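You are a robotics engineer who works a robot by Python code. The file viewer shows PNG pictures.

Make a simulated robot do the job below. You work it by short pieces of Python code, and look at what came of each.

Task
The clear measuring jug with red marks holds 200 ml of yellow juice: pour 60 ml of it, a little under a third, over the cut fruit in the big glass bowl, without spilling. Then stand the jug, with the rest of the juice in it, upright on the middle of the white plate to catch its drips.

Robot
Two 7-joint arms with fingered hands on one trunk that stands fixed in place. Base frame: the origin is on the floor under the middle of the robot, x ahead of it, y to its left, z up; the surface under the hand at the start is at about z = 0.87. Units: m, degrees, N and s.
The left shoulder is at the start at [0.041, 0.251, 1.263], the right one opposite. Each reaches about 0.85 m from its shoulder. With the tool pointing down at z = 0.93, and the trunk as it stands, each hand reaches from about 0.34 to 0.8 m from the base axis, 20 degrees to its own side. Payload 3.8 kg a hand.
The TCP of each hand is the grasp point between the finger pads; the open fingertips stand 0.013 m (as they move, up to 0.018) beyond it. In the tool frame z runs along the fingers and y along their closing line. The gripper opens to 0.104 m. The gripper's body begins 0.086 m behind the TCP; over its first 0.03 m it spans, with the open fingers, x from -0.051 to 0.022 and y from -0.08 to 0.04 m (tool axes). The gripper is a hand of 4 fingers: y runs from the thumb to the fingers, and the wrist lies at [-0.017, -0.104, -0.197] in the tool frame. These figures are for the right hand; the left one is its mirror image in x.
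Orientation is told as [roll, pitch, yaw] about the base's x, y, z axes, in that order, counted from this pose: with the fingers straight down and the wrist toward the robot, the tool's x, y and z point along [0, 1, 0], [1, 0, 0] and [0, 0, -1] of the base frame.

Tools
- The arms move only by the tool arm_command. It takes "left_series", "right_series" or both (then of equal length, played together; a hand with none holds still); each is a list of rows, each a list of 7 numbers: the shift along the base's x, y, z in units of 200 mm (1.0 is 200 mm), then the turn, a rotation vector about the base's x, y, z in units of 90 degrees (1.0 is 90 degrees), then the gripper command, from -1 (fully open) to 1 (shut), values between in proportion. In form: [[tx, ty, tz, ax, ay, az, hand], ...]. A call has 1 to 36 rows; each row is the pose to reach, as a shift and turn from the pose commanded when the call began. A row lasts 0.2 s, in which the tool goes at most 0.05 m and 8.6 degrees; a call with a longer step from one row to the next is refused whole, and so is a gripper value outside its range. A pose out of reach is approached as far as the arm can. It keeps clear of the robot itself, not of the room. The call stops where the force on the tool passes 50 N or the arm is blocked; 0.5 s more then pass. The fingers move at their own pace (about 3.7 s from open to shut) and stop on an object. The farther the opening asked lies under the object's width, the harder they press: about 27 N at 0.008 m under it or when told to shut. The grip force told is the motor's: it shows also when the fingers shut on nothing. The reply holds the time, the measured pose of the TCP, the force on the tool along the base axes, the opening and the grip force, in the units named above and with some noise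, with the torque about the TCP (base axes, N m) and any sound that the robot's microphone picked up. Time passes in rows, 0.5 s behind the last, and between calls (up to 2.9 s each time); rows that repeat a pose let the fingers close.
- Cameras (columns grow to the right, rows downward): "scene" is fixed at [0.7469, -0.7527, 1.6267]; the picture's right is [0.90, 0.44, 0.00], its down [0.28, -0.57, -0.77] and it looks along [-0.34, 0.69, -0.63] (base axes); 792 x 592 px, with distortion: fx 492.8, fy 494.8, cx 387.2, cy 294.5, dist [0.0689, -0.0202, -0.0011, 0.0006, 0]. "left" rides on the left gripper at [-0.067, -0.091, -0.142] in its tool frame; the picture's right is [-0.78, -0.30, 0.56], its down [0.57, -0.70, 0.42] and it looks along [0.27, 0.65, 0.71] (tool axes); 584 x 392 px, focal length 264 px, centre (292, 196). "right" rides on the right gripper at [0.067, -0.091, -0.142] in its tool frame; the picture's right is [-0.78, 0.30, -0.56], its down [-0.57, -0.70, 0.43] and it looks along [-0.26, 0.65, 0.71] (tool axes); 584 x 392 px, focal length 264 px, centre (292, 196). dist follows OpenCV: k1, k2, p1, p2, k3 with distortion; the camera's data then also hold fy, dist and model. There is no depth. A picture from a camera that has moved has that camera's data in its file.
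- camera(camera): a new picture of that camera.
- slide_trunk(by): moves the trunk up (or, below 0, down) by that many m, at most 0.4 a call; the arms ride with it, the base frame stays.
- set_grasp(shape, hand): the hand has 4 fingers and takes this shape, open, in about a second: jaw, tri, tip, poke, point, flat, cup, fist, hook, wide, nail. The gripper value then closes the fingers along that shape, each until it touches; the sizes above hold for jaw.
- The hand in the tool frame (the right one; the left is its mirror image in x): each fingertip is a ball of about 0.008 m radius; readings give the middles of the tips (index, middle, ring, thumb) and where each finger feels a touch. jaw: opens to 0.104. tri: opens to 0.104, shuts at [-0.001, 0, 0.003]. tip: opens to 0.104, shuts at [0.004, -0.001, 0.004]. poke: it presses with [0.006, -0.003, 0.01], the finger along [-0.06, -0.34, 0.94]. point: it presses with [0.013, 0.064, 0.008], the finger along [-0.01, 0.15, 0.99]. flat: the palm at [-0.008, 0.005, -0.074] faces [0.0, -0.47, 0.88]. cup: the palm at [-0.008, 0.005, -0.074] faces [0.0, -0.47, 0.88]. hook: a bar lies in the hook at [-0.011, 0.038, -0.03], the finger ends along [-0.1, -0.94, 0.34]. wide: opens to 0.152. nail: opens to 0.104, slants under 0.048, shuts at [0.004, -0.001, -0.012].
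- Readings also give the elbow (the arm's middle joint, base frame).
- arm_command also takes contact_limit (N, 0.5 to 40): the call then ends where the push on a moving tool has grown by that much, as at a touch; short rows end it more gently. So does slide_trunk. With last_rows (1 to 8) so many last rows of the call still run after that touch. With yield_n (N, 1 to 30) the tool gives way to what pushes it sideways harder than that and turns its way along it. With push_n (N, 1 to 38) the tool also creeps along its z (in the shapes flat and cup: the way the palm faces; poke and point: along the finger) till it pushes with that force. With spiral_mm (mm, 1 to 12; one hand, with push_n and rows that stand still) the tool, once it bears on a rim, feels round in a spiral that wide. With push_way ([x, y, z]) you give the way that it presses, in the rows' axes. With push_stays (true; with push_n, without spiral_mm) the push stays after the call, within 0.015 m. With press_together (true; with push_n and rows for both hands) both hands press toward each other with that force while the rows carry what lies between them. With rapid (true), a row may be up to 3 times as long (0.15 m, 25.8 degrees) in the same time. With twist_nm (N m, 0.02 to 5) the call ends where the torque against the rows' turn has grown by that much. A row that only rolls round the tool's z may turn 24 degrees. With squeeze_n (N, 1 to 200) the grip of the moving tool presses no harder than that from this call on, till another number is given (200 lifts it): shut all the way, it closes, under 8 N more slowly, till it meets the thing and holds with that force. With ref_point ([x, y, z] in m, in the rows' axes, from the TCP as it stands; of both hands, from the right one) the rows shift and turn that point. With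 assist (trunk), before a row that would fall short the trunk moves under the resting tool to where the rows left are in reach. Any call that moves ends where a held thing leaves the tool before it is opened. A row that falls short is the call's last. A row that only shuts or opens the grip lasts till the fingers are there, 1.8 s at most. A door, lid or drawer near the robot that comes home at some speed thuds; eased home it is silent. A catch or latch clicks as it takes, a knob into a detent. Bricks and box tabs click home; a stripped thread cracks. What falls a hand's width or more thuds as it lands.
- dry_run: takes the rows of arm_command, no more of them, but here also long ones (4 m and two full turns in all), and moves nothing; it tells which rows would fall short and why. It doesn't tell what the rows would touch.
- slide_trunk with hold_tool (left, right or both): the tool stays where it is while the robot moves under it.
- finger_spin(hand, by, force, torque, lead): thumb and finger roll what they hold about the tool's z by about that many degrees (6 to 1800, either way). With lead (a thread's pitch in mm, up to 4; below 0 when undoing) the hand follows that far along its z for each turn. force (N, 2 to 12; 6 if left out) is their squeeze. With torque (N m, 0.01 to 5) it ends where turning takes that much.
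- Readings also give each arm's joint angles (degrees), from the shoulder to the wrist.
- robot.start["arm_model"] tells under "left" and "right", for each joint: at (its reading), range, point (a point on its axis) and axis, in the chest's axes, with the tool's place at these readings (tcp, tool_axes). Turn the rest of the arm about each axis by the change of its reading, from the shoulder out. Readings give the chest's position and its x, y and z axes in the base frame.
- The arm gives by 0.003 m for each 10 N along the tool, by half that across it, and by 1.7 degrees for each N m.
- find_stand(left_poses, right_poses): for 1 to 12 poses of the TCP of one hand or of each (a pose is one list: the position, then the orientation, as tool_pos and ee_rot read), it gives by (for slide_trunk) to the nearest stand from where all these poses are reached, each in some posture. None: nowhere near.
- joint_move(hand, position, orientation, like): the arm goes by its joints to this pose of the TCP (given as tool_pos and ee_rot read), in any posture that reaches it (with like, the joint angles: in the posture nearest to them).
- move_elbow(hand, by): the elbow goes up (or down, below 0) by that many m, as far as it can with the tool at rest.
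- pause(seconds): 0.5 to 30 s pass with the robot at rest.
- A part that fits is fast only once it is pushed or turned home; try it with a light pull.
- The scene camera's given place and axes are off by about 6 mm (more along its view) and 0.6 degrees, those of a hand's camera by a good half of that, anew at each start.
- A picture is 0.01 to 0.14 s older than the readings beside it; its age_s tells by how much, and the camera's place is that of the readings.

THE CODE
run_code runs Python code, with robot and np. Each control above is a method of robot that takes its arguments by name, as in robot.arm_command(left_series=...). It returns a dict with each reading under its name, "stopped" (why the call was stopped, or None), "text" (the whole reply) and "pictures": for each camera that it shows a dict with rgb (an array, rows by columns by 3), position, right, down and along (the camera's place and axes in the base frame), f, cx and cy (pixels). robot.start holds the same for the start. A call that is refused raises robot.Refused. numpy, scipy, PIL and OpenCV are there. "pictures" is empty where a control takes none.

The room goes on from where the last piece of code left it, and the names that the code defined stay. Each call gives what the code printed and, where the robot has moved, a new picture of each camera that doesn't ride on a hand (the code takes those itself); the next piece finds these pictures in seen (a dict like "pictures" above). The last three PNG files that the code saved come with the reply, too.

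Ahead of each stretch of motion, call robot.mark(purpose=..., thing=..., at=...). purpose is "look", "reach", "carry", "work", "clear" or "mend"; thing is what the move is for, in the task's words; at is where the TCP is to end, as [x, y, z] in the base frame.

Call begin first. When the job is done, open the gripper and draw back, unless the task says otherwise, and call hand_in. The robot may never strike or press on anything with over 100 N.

Request:
begin()

```text
The code runs in /workdir/runs/start0.
time: 0.0
left_tool_pos: [0.5647, 0.2021, 1.3088]
left_ee_rot: [0.0, 0.1, 0.0]
left_contact_force: [-0.7, -0.1, 0.4]
left_ft_torque: [-0.01, 0.02, 0.0]
left_width: 0.1035
left_finger_force: 0.0
left_shape: jaw
left_fingertips: [[-0.013, 0.0587, 0.0029], [0.0115, 0.0596, 0.0041], [0.0345, 0.0592, -0.0004], [-0.0002, -0.0595, 0.0011]]
left_joint angles: [92.0, 25.7, -39.1, 89.2, 51.3, -115.6, 38.6]
left_elbow: [0.341, 0.3757, 1.2818]
right_tool_pos: [0.4587, -0.2949, 1.3086]
right_ee_rot: [0.0, 0.2, 0.0]
right_contact_force: [0.7, -0.7, -0.9]
right_ft_torque: [-0.02, 0.0, 0.0]
right_width: 0.1037
right_finger_force: 0.1
right_shape: jaw
right_fingertips: [[0.0122, 0.0591, 0.0033], [-0.0109, 0.0603, 0.0041], [-0.0349, 0.0586, 0.0001], [0.0001, -0.0601, 0.0008]]
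right_joint angles: [93.4, 51.3, -39.9, 111.7, 75.0, -115.4, 47.0]
right_elbow: [0.2574, -0.493, 1.2864]
trunk travel left (down, up): [-0.414, 0.342]
chest position: [0.026, -0.0004, 1.2627]
chest axes: [[0.9983, -0.0002, -0.0589], [0.0002, 1.0, 0.0004], [0.0589, -0.0004, 0.9983]]
at 0 s; pictures: scene
```

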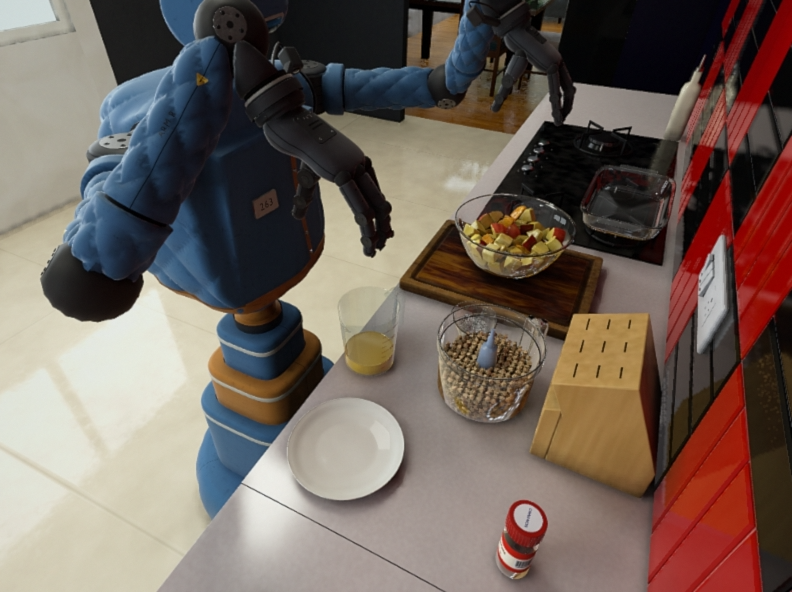

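```python
from PIL import Image
import cv2
print(robot.start.keys())
print(robot.start["arm_model"])
pics={}
for c in ["scene","left","right"]:
    r=robot.camera(camera=c)
    p=r["pictures"][c]; pics[c]=p
    print(c,{k:v for k,v in p.items() if k!='rgb'})
    Image.fromarray(p['rgb']).save(f"{c}0.png")
def crop(p,box,s,name):
    im=Image.fromarray(p['rgb']).crop(box); im=im.resize((im.width*s,im.height*s),Image.LANCZOS); im.save(name)
crop(pics['scene'],(310,260,430,400),7,'c1.png')
```

```text
dict_keys(['stopped', 'text', 'time', 'left_tool_pos', 'left_ee_rot', 'left_contact_force', 'left_ft_torque', 'left_width', 'left_finger_force', 'left_shape', 'left_fingertips', 'left_joint angles', 'left_elbow', 'right_tool_pos', 'right_ee_rot', 'right_contact_force', 'right_ft_torque', 'right_width', 'right_finger_force', 'right_shape', 'right_fingertips', 'right_joint angles', 'right_elbow', 'trunk travel left (down, up)', 'chest position', 'chest axes', 'pictures', 'arm_model'])
{'left': {'at': [91.97, 25.73, -39.1, 89.24, 51.26, -115.59, 38.59], 'range': [[-66.0, 170.0], [-23.0, 147.0], [-147.0, 147.0], [2.0, 144.0], [-164.0, 164.0], [-115.0, 115.0], [-172.0, 172.0]], 'point': [[0.0157, 0.1822, 0.0006], [0.0157, 0.2512, 0.0006], [0.1027, 0.2932, 0.0039], [0.3131, 0.3744, 0.0348], [0.3641, 0.3339, 0.1103], [0.4159, 0.2202, 0.2695], [0.4516, 0.2202, 0.2277]], 'axis': [[0.0, -1.0, 0.0004], [-0.0378, 0.0004, 0.9993], [-0.9002, -0.4342, -0.0339], [0.3605, -0.6993, -0.6172], [-0.2562, 0.562, -0.7864], [-0.474, -0.7821, -0.4046], [-0.6492, 0.0, 0.7606]], 'slides': [False, False, False, False, False, False, False], 'tcp': [0.5321, 0.2034, 0.0797], 'tool_axes': [[-0.0006, 1.0, -0.0005], [0.9982, 0.0007, 0.0607], [0.0607, -0.0004, -0.9982]]}, 'right': {'at': [93.37, 51.32, -39.89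, 111.71, 75.0, -115.42, 47.01], 'range': [[-66.0, 170.0], [-23.0, 147.0], [-147.0, 147.0], [2.0, 144.0], [-164.0, 164.0], [-115.0, 115.0], [-172.0, 172.0]], 'point': [[0.0157, -0.1811, 0.0008], [0.0157, -0.2501, 0.0008], [0.076, -0.3256, 0.0046], [0.2301, -0.4899, 0.037], [0.2703, -0.444, 0.1159], [0.3085, -0.3101, 0.2628], [0.3443, -0.3102, 0.221]], 'axis': [[0.0, -1.0, 0.0004], [0.0622, -0.0004, -0.9981], [0.6238, -0.7806, 0.0392], [-0.6377, -0.4793, 0.603], [0.1892, 0.6614, 0.7257], [0.5563, -0.6812, 0.4759], [0.6497, -0.0005, -0.7602]], 'slides': [False, False, False, False, False, False, False], 'tcp': [0.4248, -0.2935, 0.073], 'tool_axes': [[-0.0003, 1.0, -0.001], [0.9981, 0.0004, 0.0613], [0.0613, -0.001, -0.9981]]}}
scene {'position': array([ 0.7469, -0.7527,  1.6267]), 'right': array([0.8962, 0.4437, 0.    ]), 'down': array([ 0.2817, -0.569 , -0.7726]), 'along': array([-0.3428,  0.6924, -0.6349]), 'f': 492.8, 'cx': 387.2, 'cy': 294.5, 'fy': 494.8, 'dist': array([ 0.0689, -0.0202, -0.0011,  0.0006,  0.    ]), 'model': 'radial', 'age_s': 0.109}
left {'position': array([0.4755, 0.1357, 1.4517]), 'right': array([-0.2961, -0.7759, -0.5569]), 'down': array([-0.7028,  0.5719, -0.423 ]), 'along': array([ 0.6468,  0.2662, -0.7147]), 'f': 264.5, 'cx': 292.0, 'cy': 196.0, 'age_s': 0.038}
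right {'position': array([ 0.369 , -0.2275,  1.4492]), 'right': array([ 0.2958, -0.7761,  0.5569]), 'down': array([-0.702 , -0.572 , -0.4244]), 'along': array([ 0.6479, -0.2654, -0.714 ]), 'f': 264.5, 'cx': 292.0, 'cy': 196.0, 'age_s': 0.044}
at 0 s; pictures: left0.png, right0.png, c1.png
```

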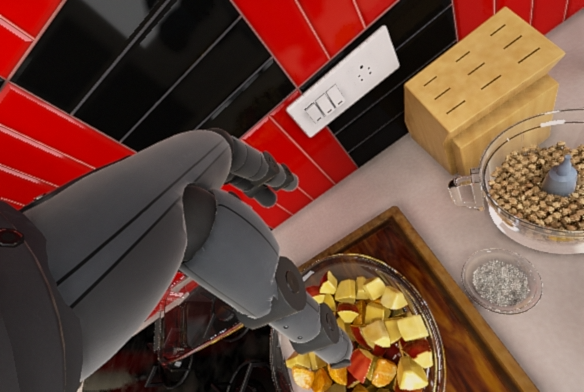

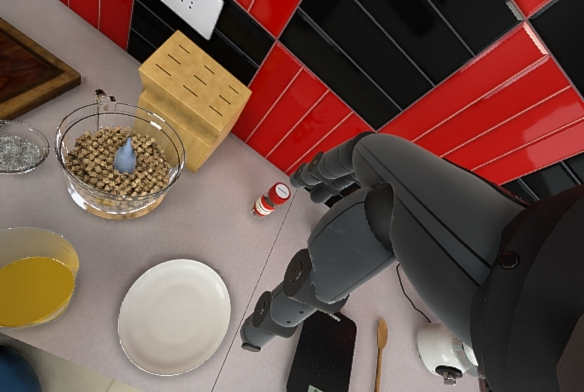

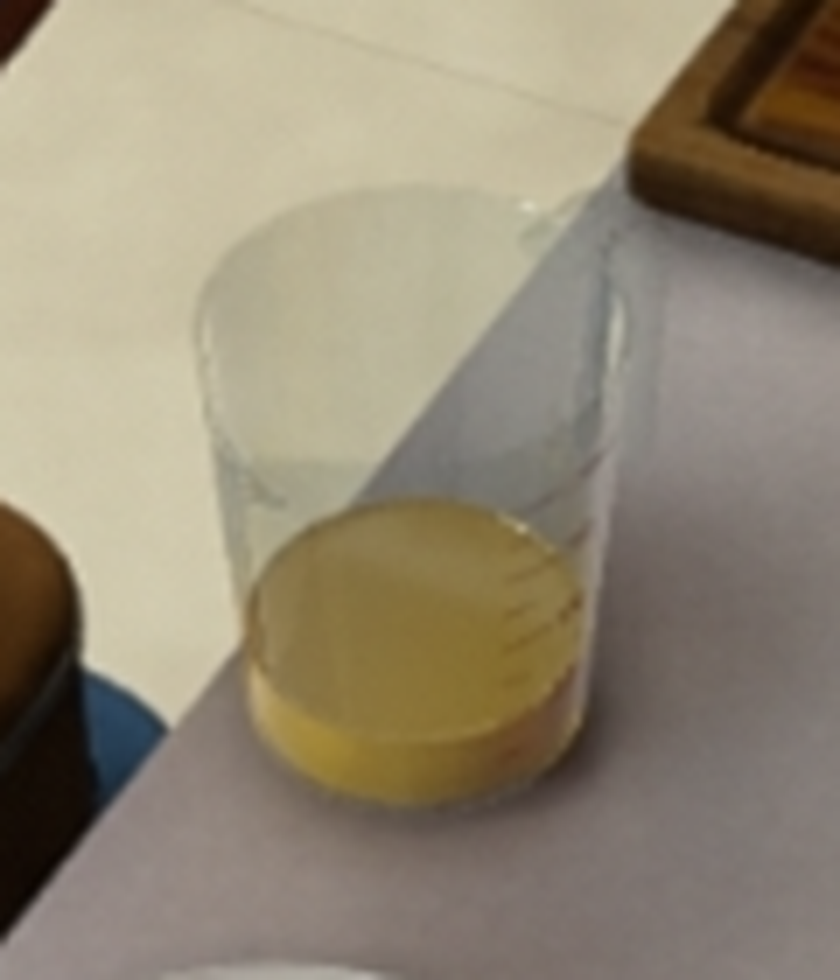

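```python
def avg(c,n=12):
    L=[]
    for i in range(n):
        r=robot.camera(camera=c); p=r["pictures"][c]; L.append(p['rgb'].astype(float))
    p=dict(p); p['f32']=np.mean(L,0); p['rgb']=p['f32'].round().astype(np.uint8)
    print(r.get('time'))
    return p
S=avg('scene'); Rr=avg('right'); Ll=avg('left')
def crop(p,box,s,name,gain=1.0,unsharp=0):
    a=p.get('f32',p['rgb']).astype(np.float32)[box[1]:box[3],box[0]:box[2]]
    a=cv2.resize(a,None,fx=s,fy=s,interpolation=cv2.INTER_CUBIC)
    if unsharp: a=a+unsharp*(a-cv2.GaussianBlur(a,(0,0),3*s))
    a=(a-a.mean())*gain+a.mean()
    Image.fromarray(a.clip(0,255).astype(np.uint8)).save(name)
crop(S,(320,270,420,390),9,'c1.png',1.0,2)
crop(Rr,(0,200,130,350),7,'c2.png',1.0,1.5)
crop(S,(270,170,670,520),3,'c3.png')
```

```text
None
None
None
at 0 s; pictures: c1.png, c2.png, c3.png
```

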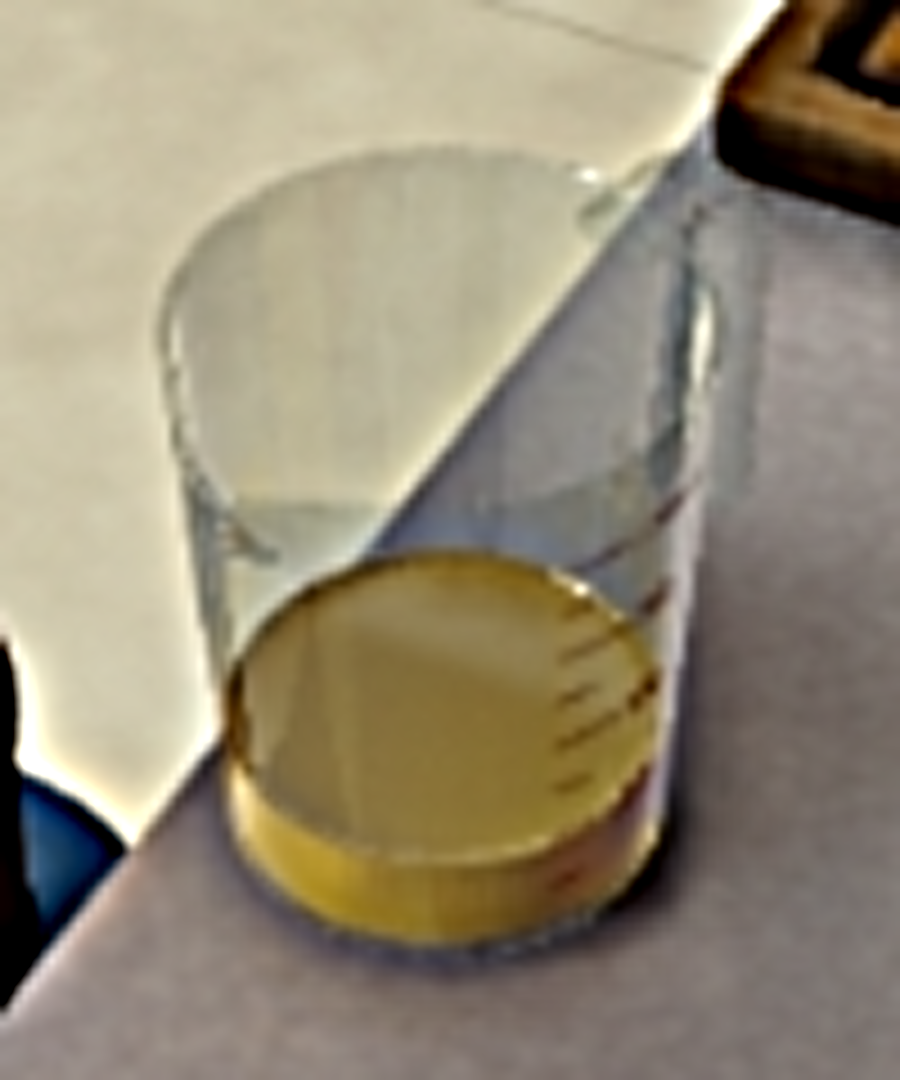

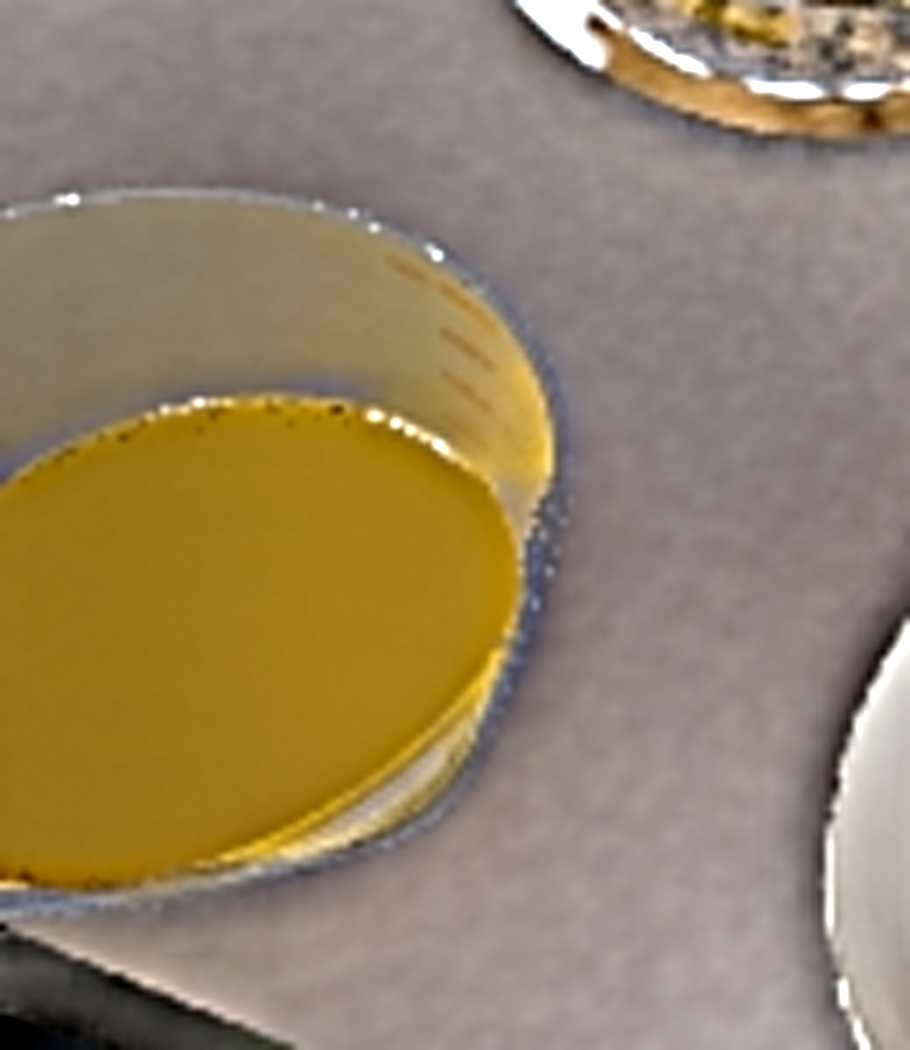

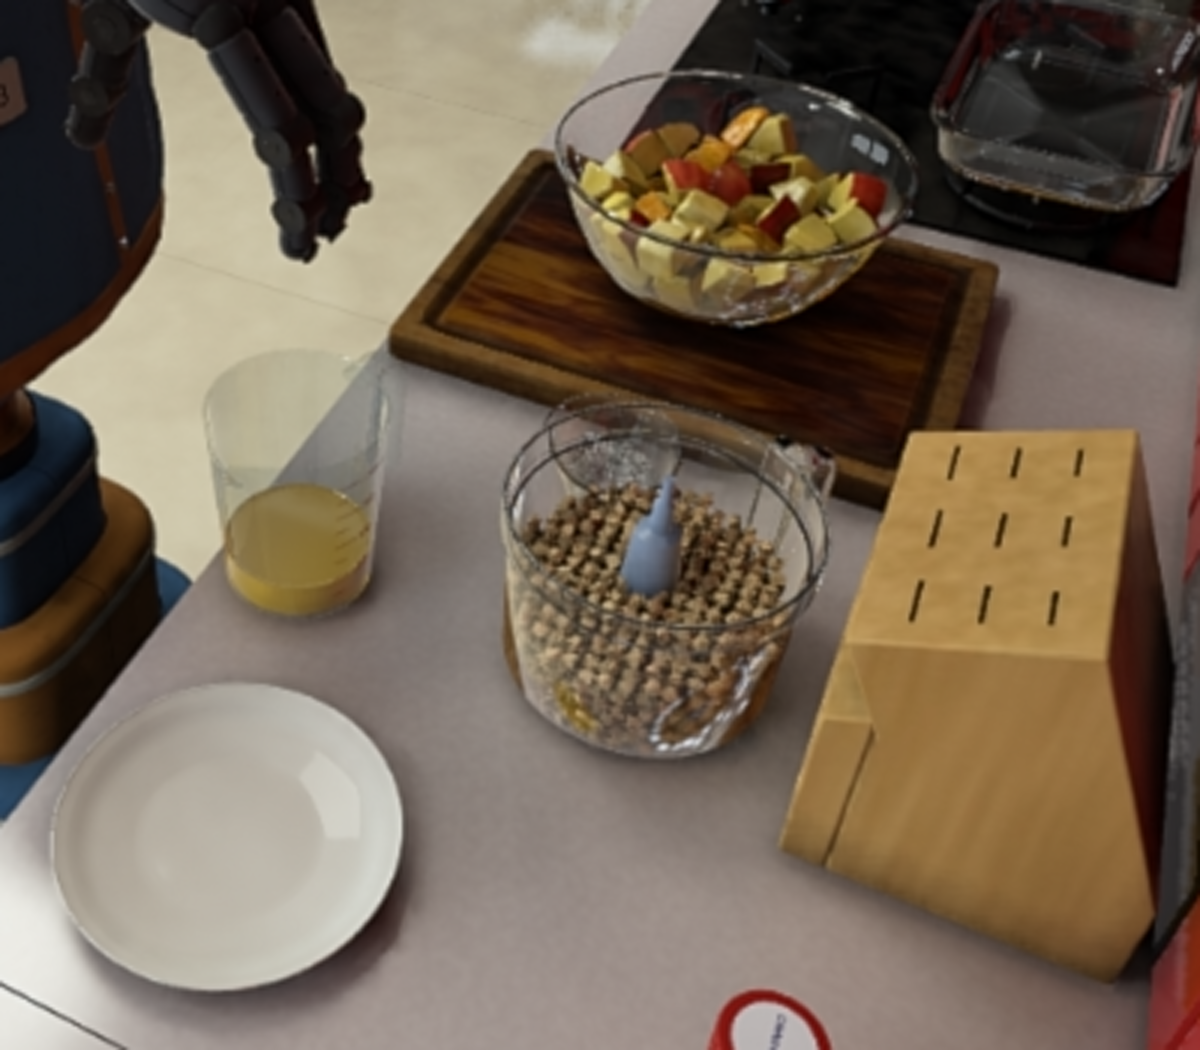

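```python
def ray(p,u,v):
    K=np.array([[p['f'],0,p['cx']],[0,p.get('fy',p['f']),p['cy']],[0,0,1]])
    d=np.array(p.get('dist',np.zeros(5)),float)
    x,y=cv2.undistortPoints(np.array([[[u,v]]],float),K,d)[0,0]
    r=x*np.array(p['right'])+y*np.array(p['down'])+np.array(p['along'])
    return r/np.linalg.norm(r)
def onz(p,u,v,z):
    r=ray(p,u,v);o=np.array(p['position']);return o+r*(z-o[2])/r[2]
def proj(p,P):
    P=np.atleast_2d(P)-np.array(p['position'])
    c=np.stack([P@p['right'],P@p['down'],P@p['along']],1)
    x=c[:,0]/c[:,2];y=c[:,1]/c[:,2]
    k1,k2,p1,p2,k3=p.get('dist',np.zeros(5))
    r2=x*x+y*y;g=1+k1*r2+k2*r2**2+k3*r2**3
    xd=x*g+2*p1*x*y+p2*(r2+2*x*x);yd=y*g+p1*(r2+2*y*y)+2*p2*x*y
    return np.stack([p['f']*xd+p['cx'],p.get('fy',p['f'])*yd+p['cy']],1)
def tri(obs):
    A=np.zeros((3,3));b=np.zeros(3)
    for p,u,v in obs:
        r=ray(p,u,v);M=np.eye(3)-np.outer(r,r);A+=M;b+=M@p['position']
    X=np.linalg.solve(A,b)
    return X.round(4),[ (proj(p,X)[0]-[u,v]).round(1) for p,u,v in obs]
def gcrop(p,box,s,name,lines=(),unsharp=0,step=10,gain=1):
    a=p.get('f32',p['rgb']).astype(np.float32)[box[1]:box[3],box[0]:box[2]]
    a=cv2.resize(a,None,fx=s,fy=s,interpolation=cv2.INTER_CUBIC)
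    if unsharp: a=a+unsharp*(a-cv2.GaussianBlur(a,(0,0),3*s))
    a=np.ascontiguousarray((a*gain).clip(0,255).astype(np.uint8))
    T=lambda uv:((np.array(uv)-box[:2]+0.5)*s-0.5)
    if step:
      for u in range(-(-box[0]//step)*step,box[2],step):
        x=int(T([u,0])[0]);cv2.line(a,(x,0),(x,8),(0,255,255),1);cv2.putText(a,str(u),(x-12,20),0,0.4,(0,255,255),1)
      for v in range(-(-box[1]//step)*step,box[3],step):
        y=int(T([0,v])[1]);cv2.line(a,(0,y),(8,y),(0,255,255),1);cv2.putText(a,str(v),(10,y+4),0,0.4,(0,255,255),1)
    for P,col in lines:
        for q in T(proj(p,P)):
            if np.all(np.abs(q)<1e4): cv2.circle(a,(int(round(q[0])),int(round(q[1]))),1,col,-1)
    Image.fromarray(a).save(name)
gcrop(S,(430,230,680,592),4,'c1.png',step=20)
gcrop(Rr,(0,0,320,392),3,'c2.png',step=20)
gcrop(Ll,(260,0,584,392),3,'c3.png',step=20)
```

```text
at 0 s; pictures: c1.png, c2.png, c3.png
```

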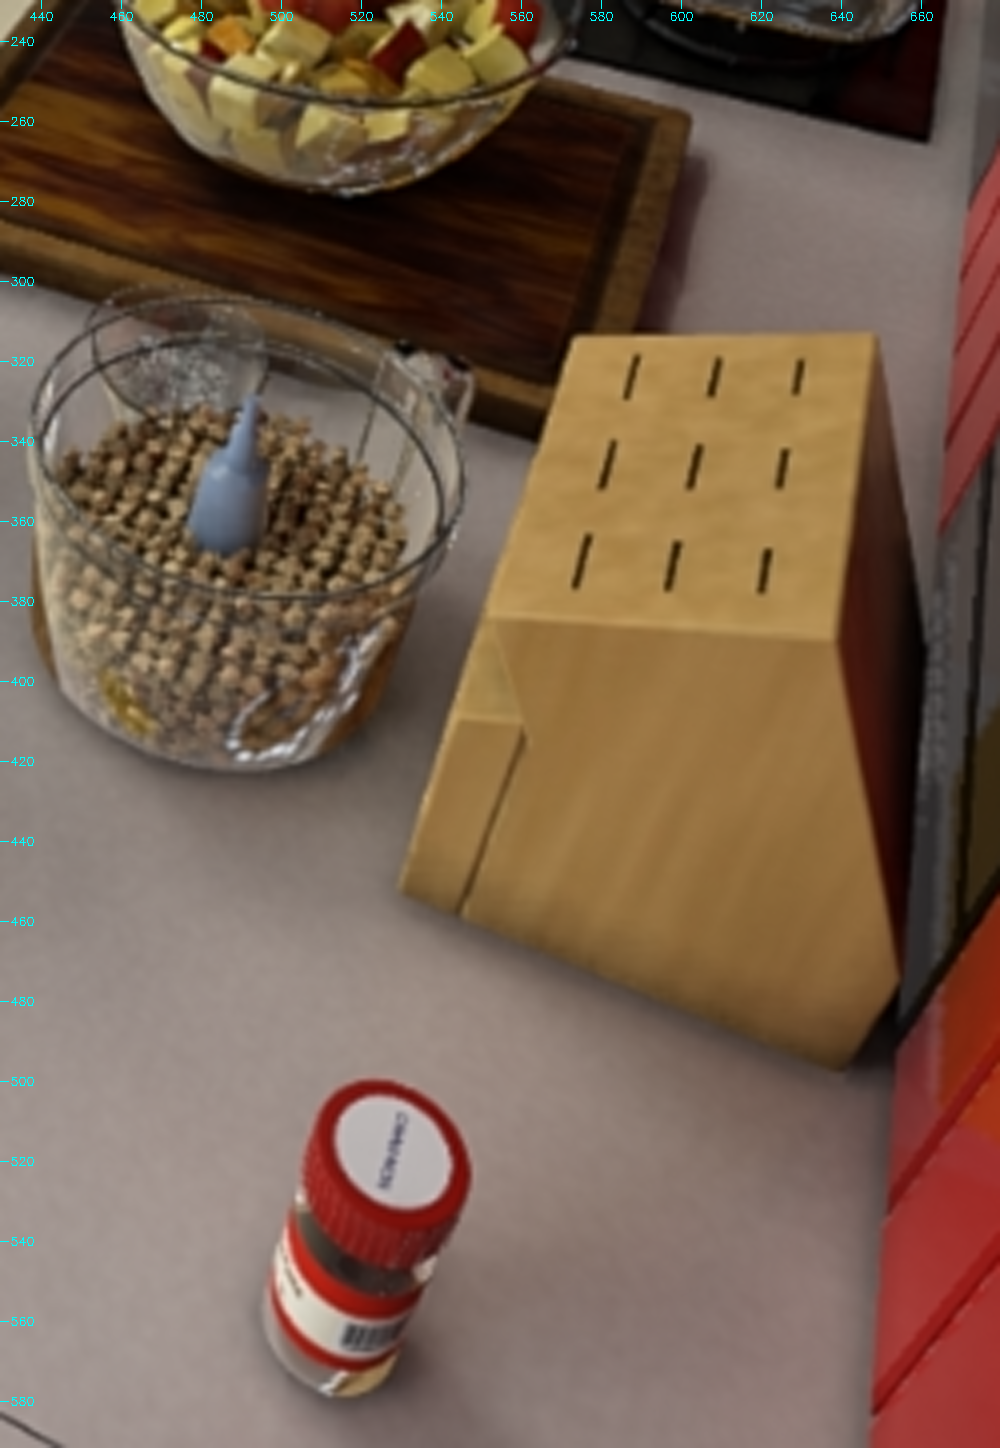

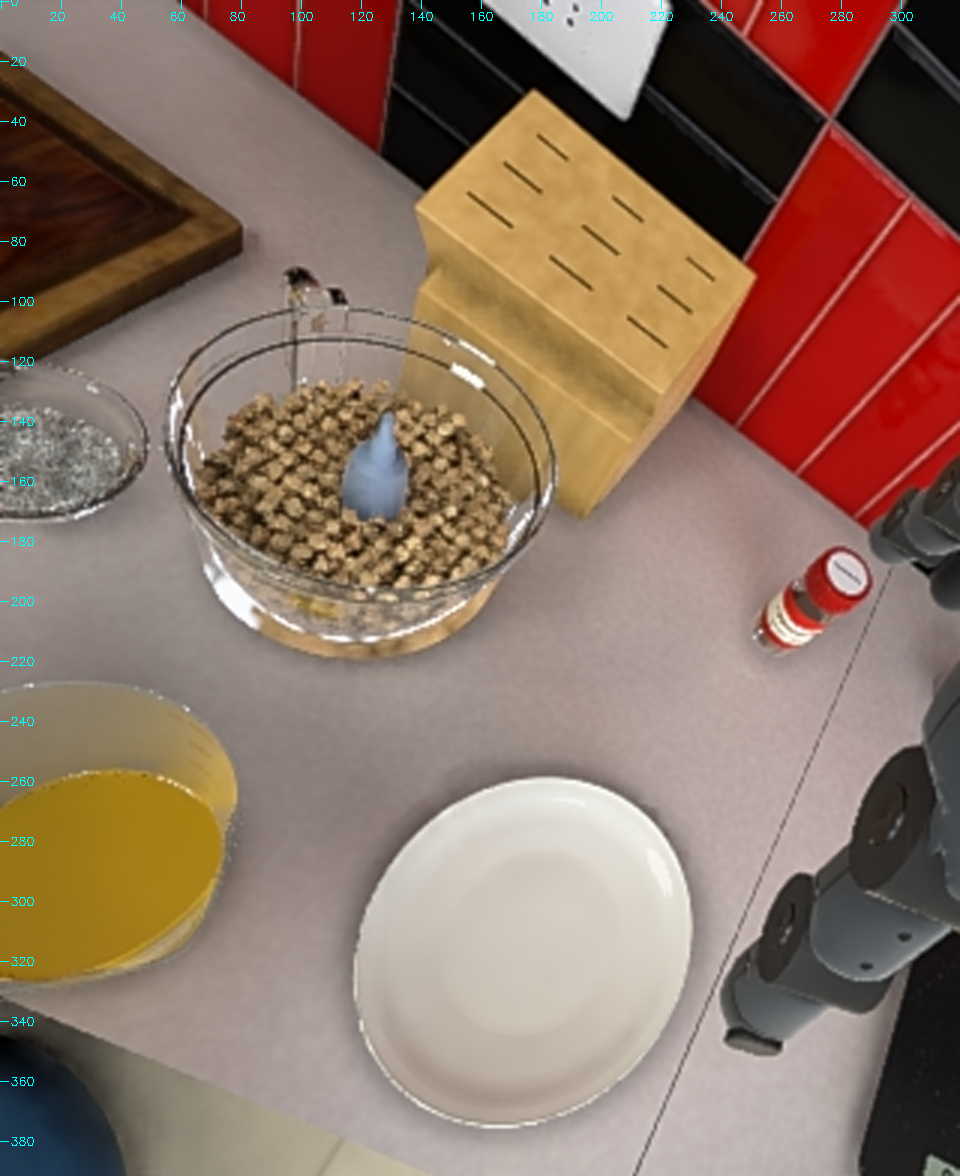

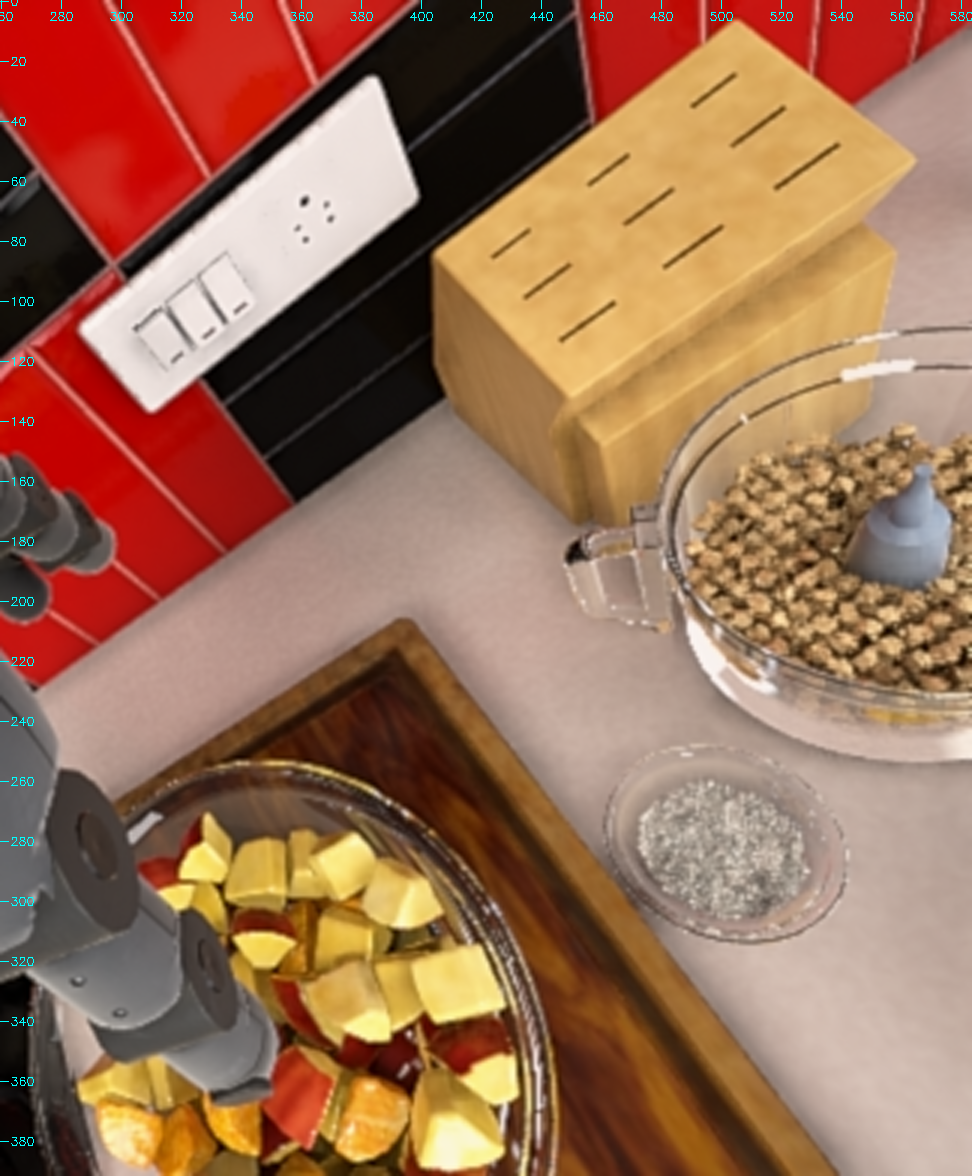

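```python
s_=lambda x,y:(430+(x+.5)/4-.5,230+(y+.5)/4-.5)
r_=lambda x,y:((x+.5)/3-.5,(y+.5)/3-.5)
l_=lambda x,y:(260+(x+.5)/3-.5,(y+.5)/3-.5)
LM={
 'k_top_far_left':(s_(874,334),r_(534,89),l_(433,256)),
 'k_top_far_right':(s_(837,640),r_(756,274),l_(737,20)),
 'k_near_left':(s_(573,337),r_(415,207),l_(567,400)),
 'k_near_right':(s_(488,616),r_(660,392),l_(917,159)),
 's11':(s_(632,377),r_(490,210),l_(587,321)),
 's12':(s_(715,377),r_(523,177),l_(547,281)),
 's13':(s_(798,376),r_(553,147),l_(511,243)),
 's21':(s_(607,464),r_(571,272),l_(693,247)),
 's22':(s_(696,466),r_(601,239),l_(649,206)),
 's23':(s_(783,468),r_(628,209),l_(608,170)),
 's31':(s_(582,561),r_(647,332),l_(807,166)),
 's32':(s_(673,566),r_(674,299),l_(758,126)),
 's33':(s_(765,571),r_(700,269),l_(714,90)),
 'k_base':(s_(398,889),r_(585,520),None),
 'cinn':(s_(393,1150),r_(846,572),None),
 'tip':(s_(254,398),r_(389,414),l_(923,467)),
 'board':(None,r_(242,226),l_(407,617)),
}
cams=[S,Rr,Ll]
for k,v in LM.items():
    print(k,*tri([(c,*o) for c,o in zip(cams,v) if o]))
```

```text
k_top_far_left [ 0.8605 -0.0084  1.0882] [array([ 4.1, -3.7]), array([-0.9,  4.7]), array([ 0.6, -1. ])]
k_top_far_right [ 0.8604 -0.1878  1.0897] [array([ 3.6, -4.1]), array([0.2, 4.2]), array([-0.9, -0. ])]
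k_near_left [ 0.7534 -0.0089  1.0435] [array([ 3.7, -2.9]), array([-1.1,  4.8]), array([ 0.5, -1.4])]
k_near_right [ 0.7532 -0.1873  1.0451] [array([ 3.8, -4. ]), array([0.7, 4.9]), array([-1.5,  0.2])]
s11 [ 0.7792 -0.0404  1.0566] [array([ 3.4, -3.2]), array([-0.2,  4.6]), array([ 0. , -0.7])]
s12 [ 0.8088 -0.0404  1.0689] [array([ 3.5, -3.4]), array([-0.4,  4.6]), array([ 0.2, -0.8])]
s13 [ 0.8367 -0.0406  1.0812] [array([ 3.6, -3.4]), array([-0.5,  4.3]), array([ 0.3, -0.6])]
s21 [ 0.7787 -0.0985  1.0573] [array([ 3.5, -3.5]), array([-0.1,  4.7]), array([-0.4, -0.6])]
s22 [ 0.8086 -0.0985  1.0697] [array([ 3.4, -3.5]), array([-0. ,  4.4]), array([-0.4, -0.5])]
s23 [ 0.8369 -0.0982  1.0811] [array([ 3.5, -3.6]), array([-0.1,  4.2]), array([-0.1, -0.3])]
s31 [ 0.7787 -0.1567  1.0574] [array([ 3.4, -3.5]), array([0.3, 4.4]), array([-0.9, -0.2])]
s32 [ 0.8083 -0.1566  1.0695] [array([ 3.5, -3.7]), array([0.4, 4.1]), array([-0.6,  0.1])]
s33 [ 0.8367 -0.1568  1.0811] [array([ 3.5, -3.6]), array([0.2, 3.9]), array([-0.4,  0.1])]
k_base [ 0.7545 -0.1888  0.8676] [array([ 5.4, -3.4]), array([0.4, 4.5])]
cinn [ 0.7749 -0.3743  0.986 ] [array([ 6.2, -3.3]), array([0.3, 3.8])]
tip [ 0.6345 -0.0849  1.0216] [array([ 3.4, -3.3]), array([0. , 6.3]), array([-1.7, -1.5])]
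board [0.778  0.124  0.8995] [array([-3. ,  1.5]), array([-1. , -2.9])]
at 0 s; pictures: none, as the robot has not moved
```

```python
from scipy.spatial.transform import Rotation as Rot
R0=np.array([[0,1,0],[1,0,0],[0,0,-1.]]).T
def Rtool(rpy): return Rot.from_euler('xyz',rpy,degrees=True).as_matrix()@R0
def rpy_of(R): return Rot.from_matrix(R@R0.T).as_euler('xyz',degrees=True)
st=robot.start
def tips(st,h): return np.array(st[h+'_tool_pos'])+np.array(st[h+'_fingertips'])@Rtool(st[h+'_ee_rot']).T
tR=tips(st,'right');tL=tips(st,'left')
gcrop(S,(280,150,410,280),7,'c1.png',[(tR,(0,255,0))],gain=2.0)
gcrop(S,(470,30,600,140),7,'c2.png',[(tL,(0,255,0))],gain=2.0)
gcrop(Rr,(220,140,380,370),5,'c3.png',[(tR,(0,255,0))],gain=1.4)
```

```text
at 0 s; pictures: c1.png, c2.png, c3.png
```

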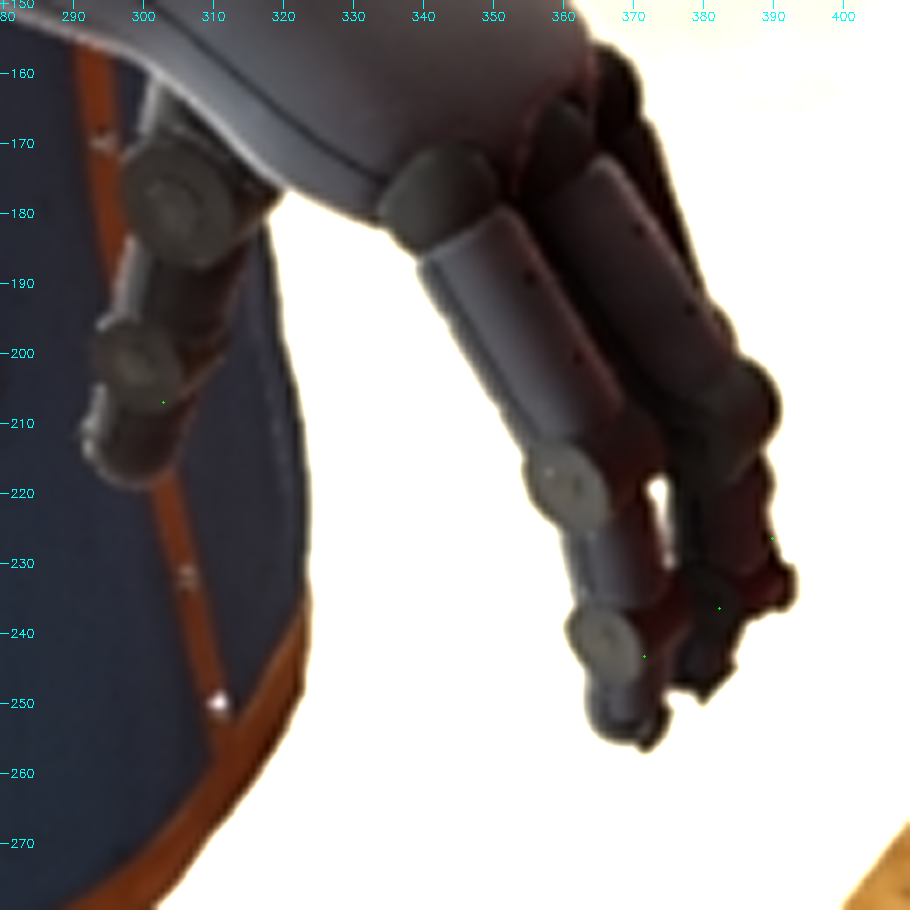

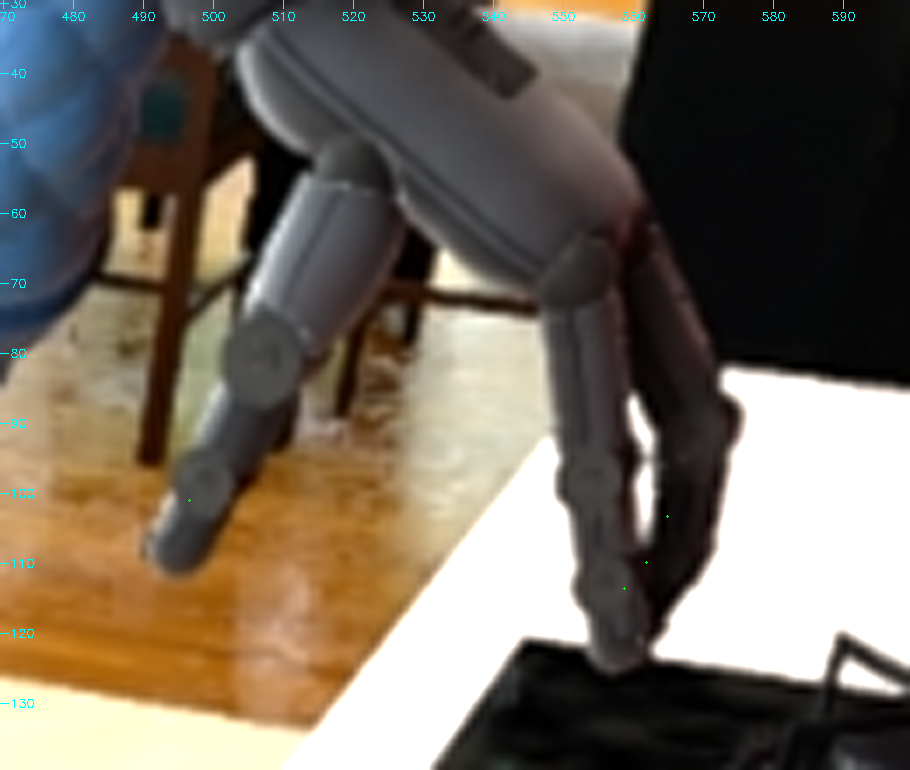

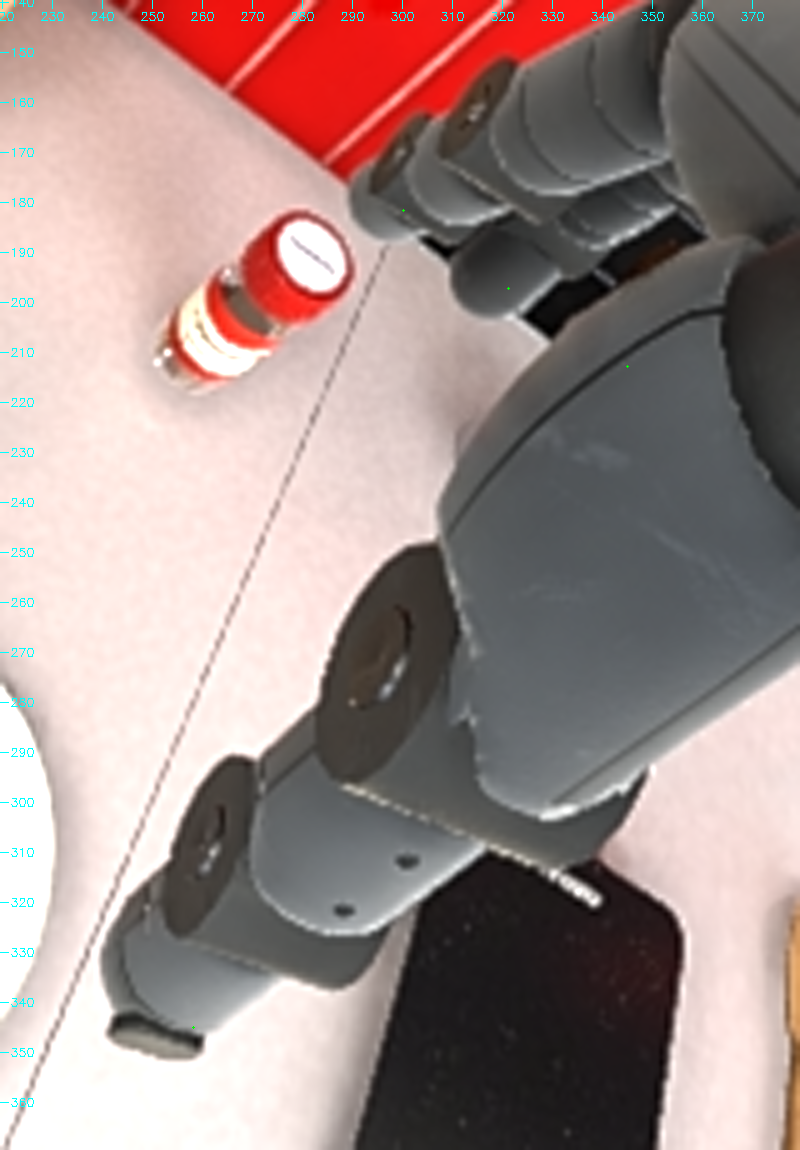

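```python
from scipy.optimize import least_squares
def adj(p,d):
    q=dict(p);Rm=Rot.from_rotvec(d[3:]).as_matrix()
    q['position']=np.array(p['position'])+d[:3]
    for k in('right','down','along'): q[k]=Rm@p[k]
    return q
names=list(LM)
X0=np.array([tri([(c,*o) for c,o in zip(cams,LM[k]) if o])[0] for k in names])
known=[(0,tR[3],(299.5,212.5)),(0,tR[2],(369,249.5)),(0,tL[3],(495,107.5)),(0,tL[0],(558,121)),(1,tR[0],(298.5,179.5)),(1,tR[1],(319,194))]
def res(x):
    cs=[adj(c,x[6*i:6*i+6]) for i,c in enumerate(cams)];X=x[18:].reshape(-1,3);r=[]
    for i,(sp,sr) in enumerate([(.005,.45),(.0028,.27),(.0028,.27)]):
        r+=list(x[6*i:6*i+3]/sp)+list(x[6*i+3:6*i+6]/np.radians(sr))
    for k,P in zip(names,X):
        sg=.3 if k[0]=='s' else 2.0 if k=='board' else .8
        for c,o in zip(cs,LM[k]):
            if o: r+=list((proj(c,P)[0]-o)/sg)
    for i,P,o in known: r+=list((proj(cs[i],P)[0]-o)/1.2)
    return np.array(r)
sol=least_squares(res,np.r_[np.zeros(18),X0.ravel()],x_scale=1e-3)
x=sol.x;print(sol.cost)
for i in range(3):print(x[6*i:6*i+3].round(4),np.degrees(x[6*i+3:6*i+6]).round(2))
for k,P in zip(names,x[18:].reshape(-1,3)):print(k,P.round(4))
print(sol.fun[-12:].round(1))
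dS,dR,dL=x[:6],x[6:12],x[12:18]
S2,R2,L2=adj(S,dS),adj(Rr,dR),adj(Ll,dL)
gcrop(S2,(275,385,420,510),7,'c1.png')
gcrop(S2,(445,180,590,290),7,'c2.png')
gcrop(S2,(325,275,415,385),10,'c3.png',unsharp=1.5)
```

```text
17.44891353254476
[-0.0026  0.0068  0.0003] [ 0.6  -0.44  0.07]
[-0.0056 -0.0008  0.0051] [-0.24  0.35  0.28]
[ 0.0026 -0.001  -0.001 ] [ 0.17 -0.17  0.04]
k_top_far_left [ 0.857  -0.0042  1.0941]
k_top_far_right [ 0.8579 -0.1828  1.0946]
k_near_left [ 0.751  -0.0048  1.0495]
k_near_right [ 0.7513 -0.1826  1.0501]
s11 [ 0.7766 -0.0361  1.0626]
s12 [ 0.806  -0.036   1.0748]
s13 [ 0.8337 -0.0362  1.087 ]
s21 [ 0.7763 -0.0938  1.0627]
s22 [ 0.8061 -0.0939  1.0752]
s23 [ 0.8341 -0.0935  1.0866]
s31 [ 0.7766 -0.1518  1.0626]
s32 [ 0.806  -0.1517  1.0748]
s33 [ 0.8342 -0.1518  1.0864]
k_base [ 0.7509 -0.1842  0.874 ]
cinn [ 0.771  -0.3699  0.9932]
tip [ 0.6331 -0.0805  1.0272]
board [0.7784 0.1264 0.8947]
[-0.3 -0.3 -0.7  0.3 -0.1 -0.2 -0.9 -0.2  0.1 -0.8 -0.  -0.1]
at 0 s; pictures: c1.png, c2.png, c3.png
```

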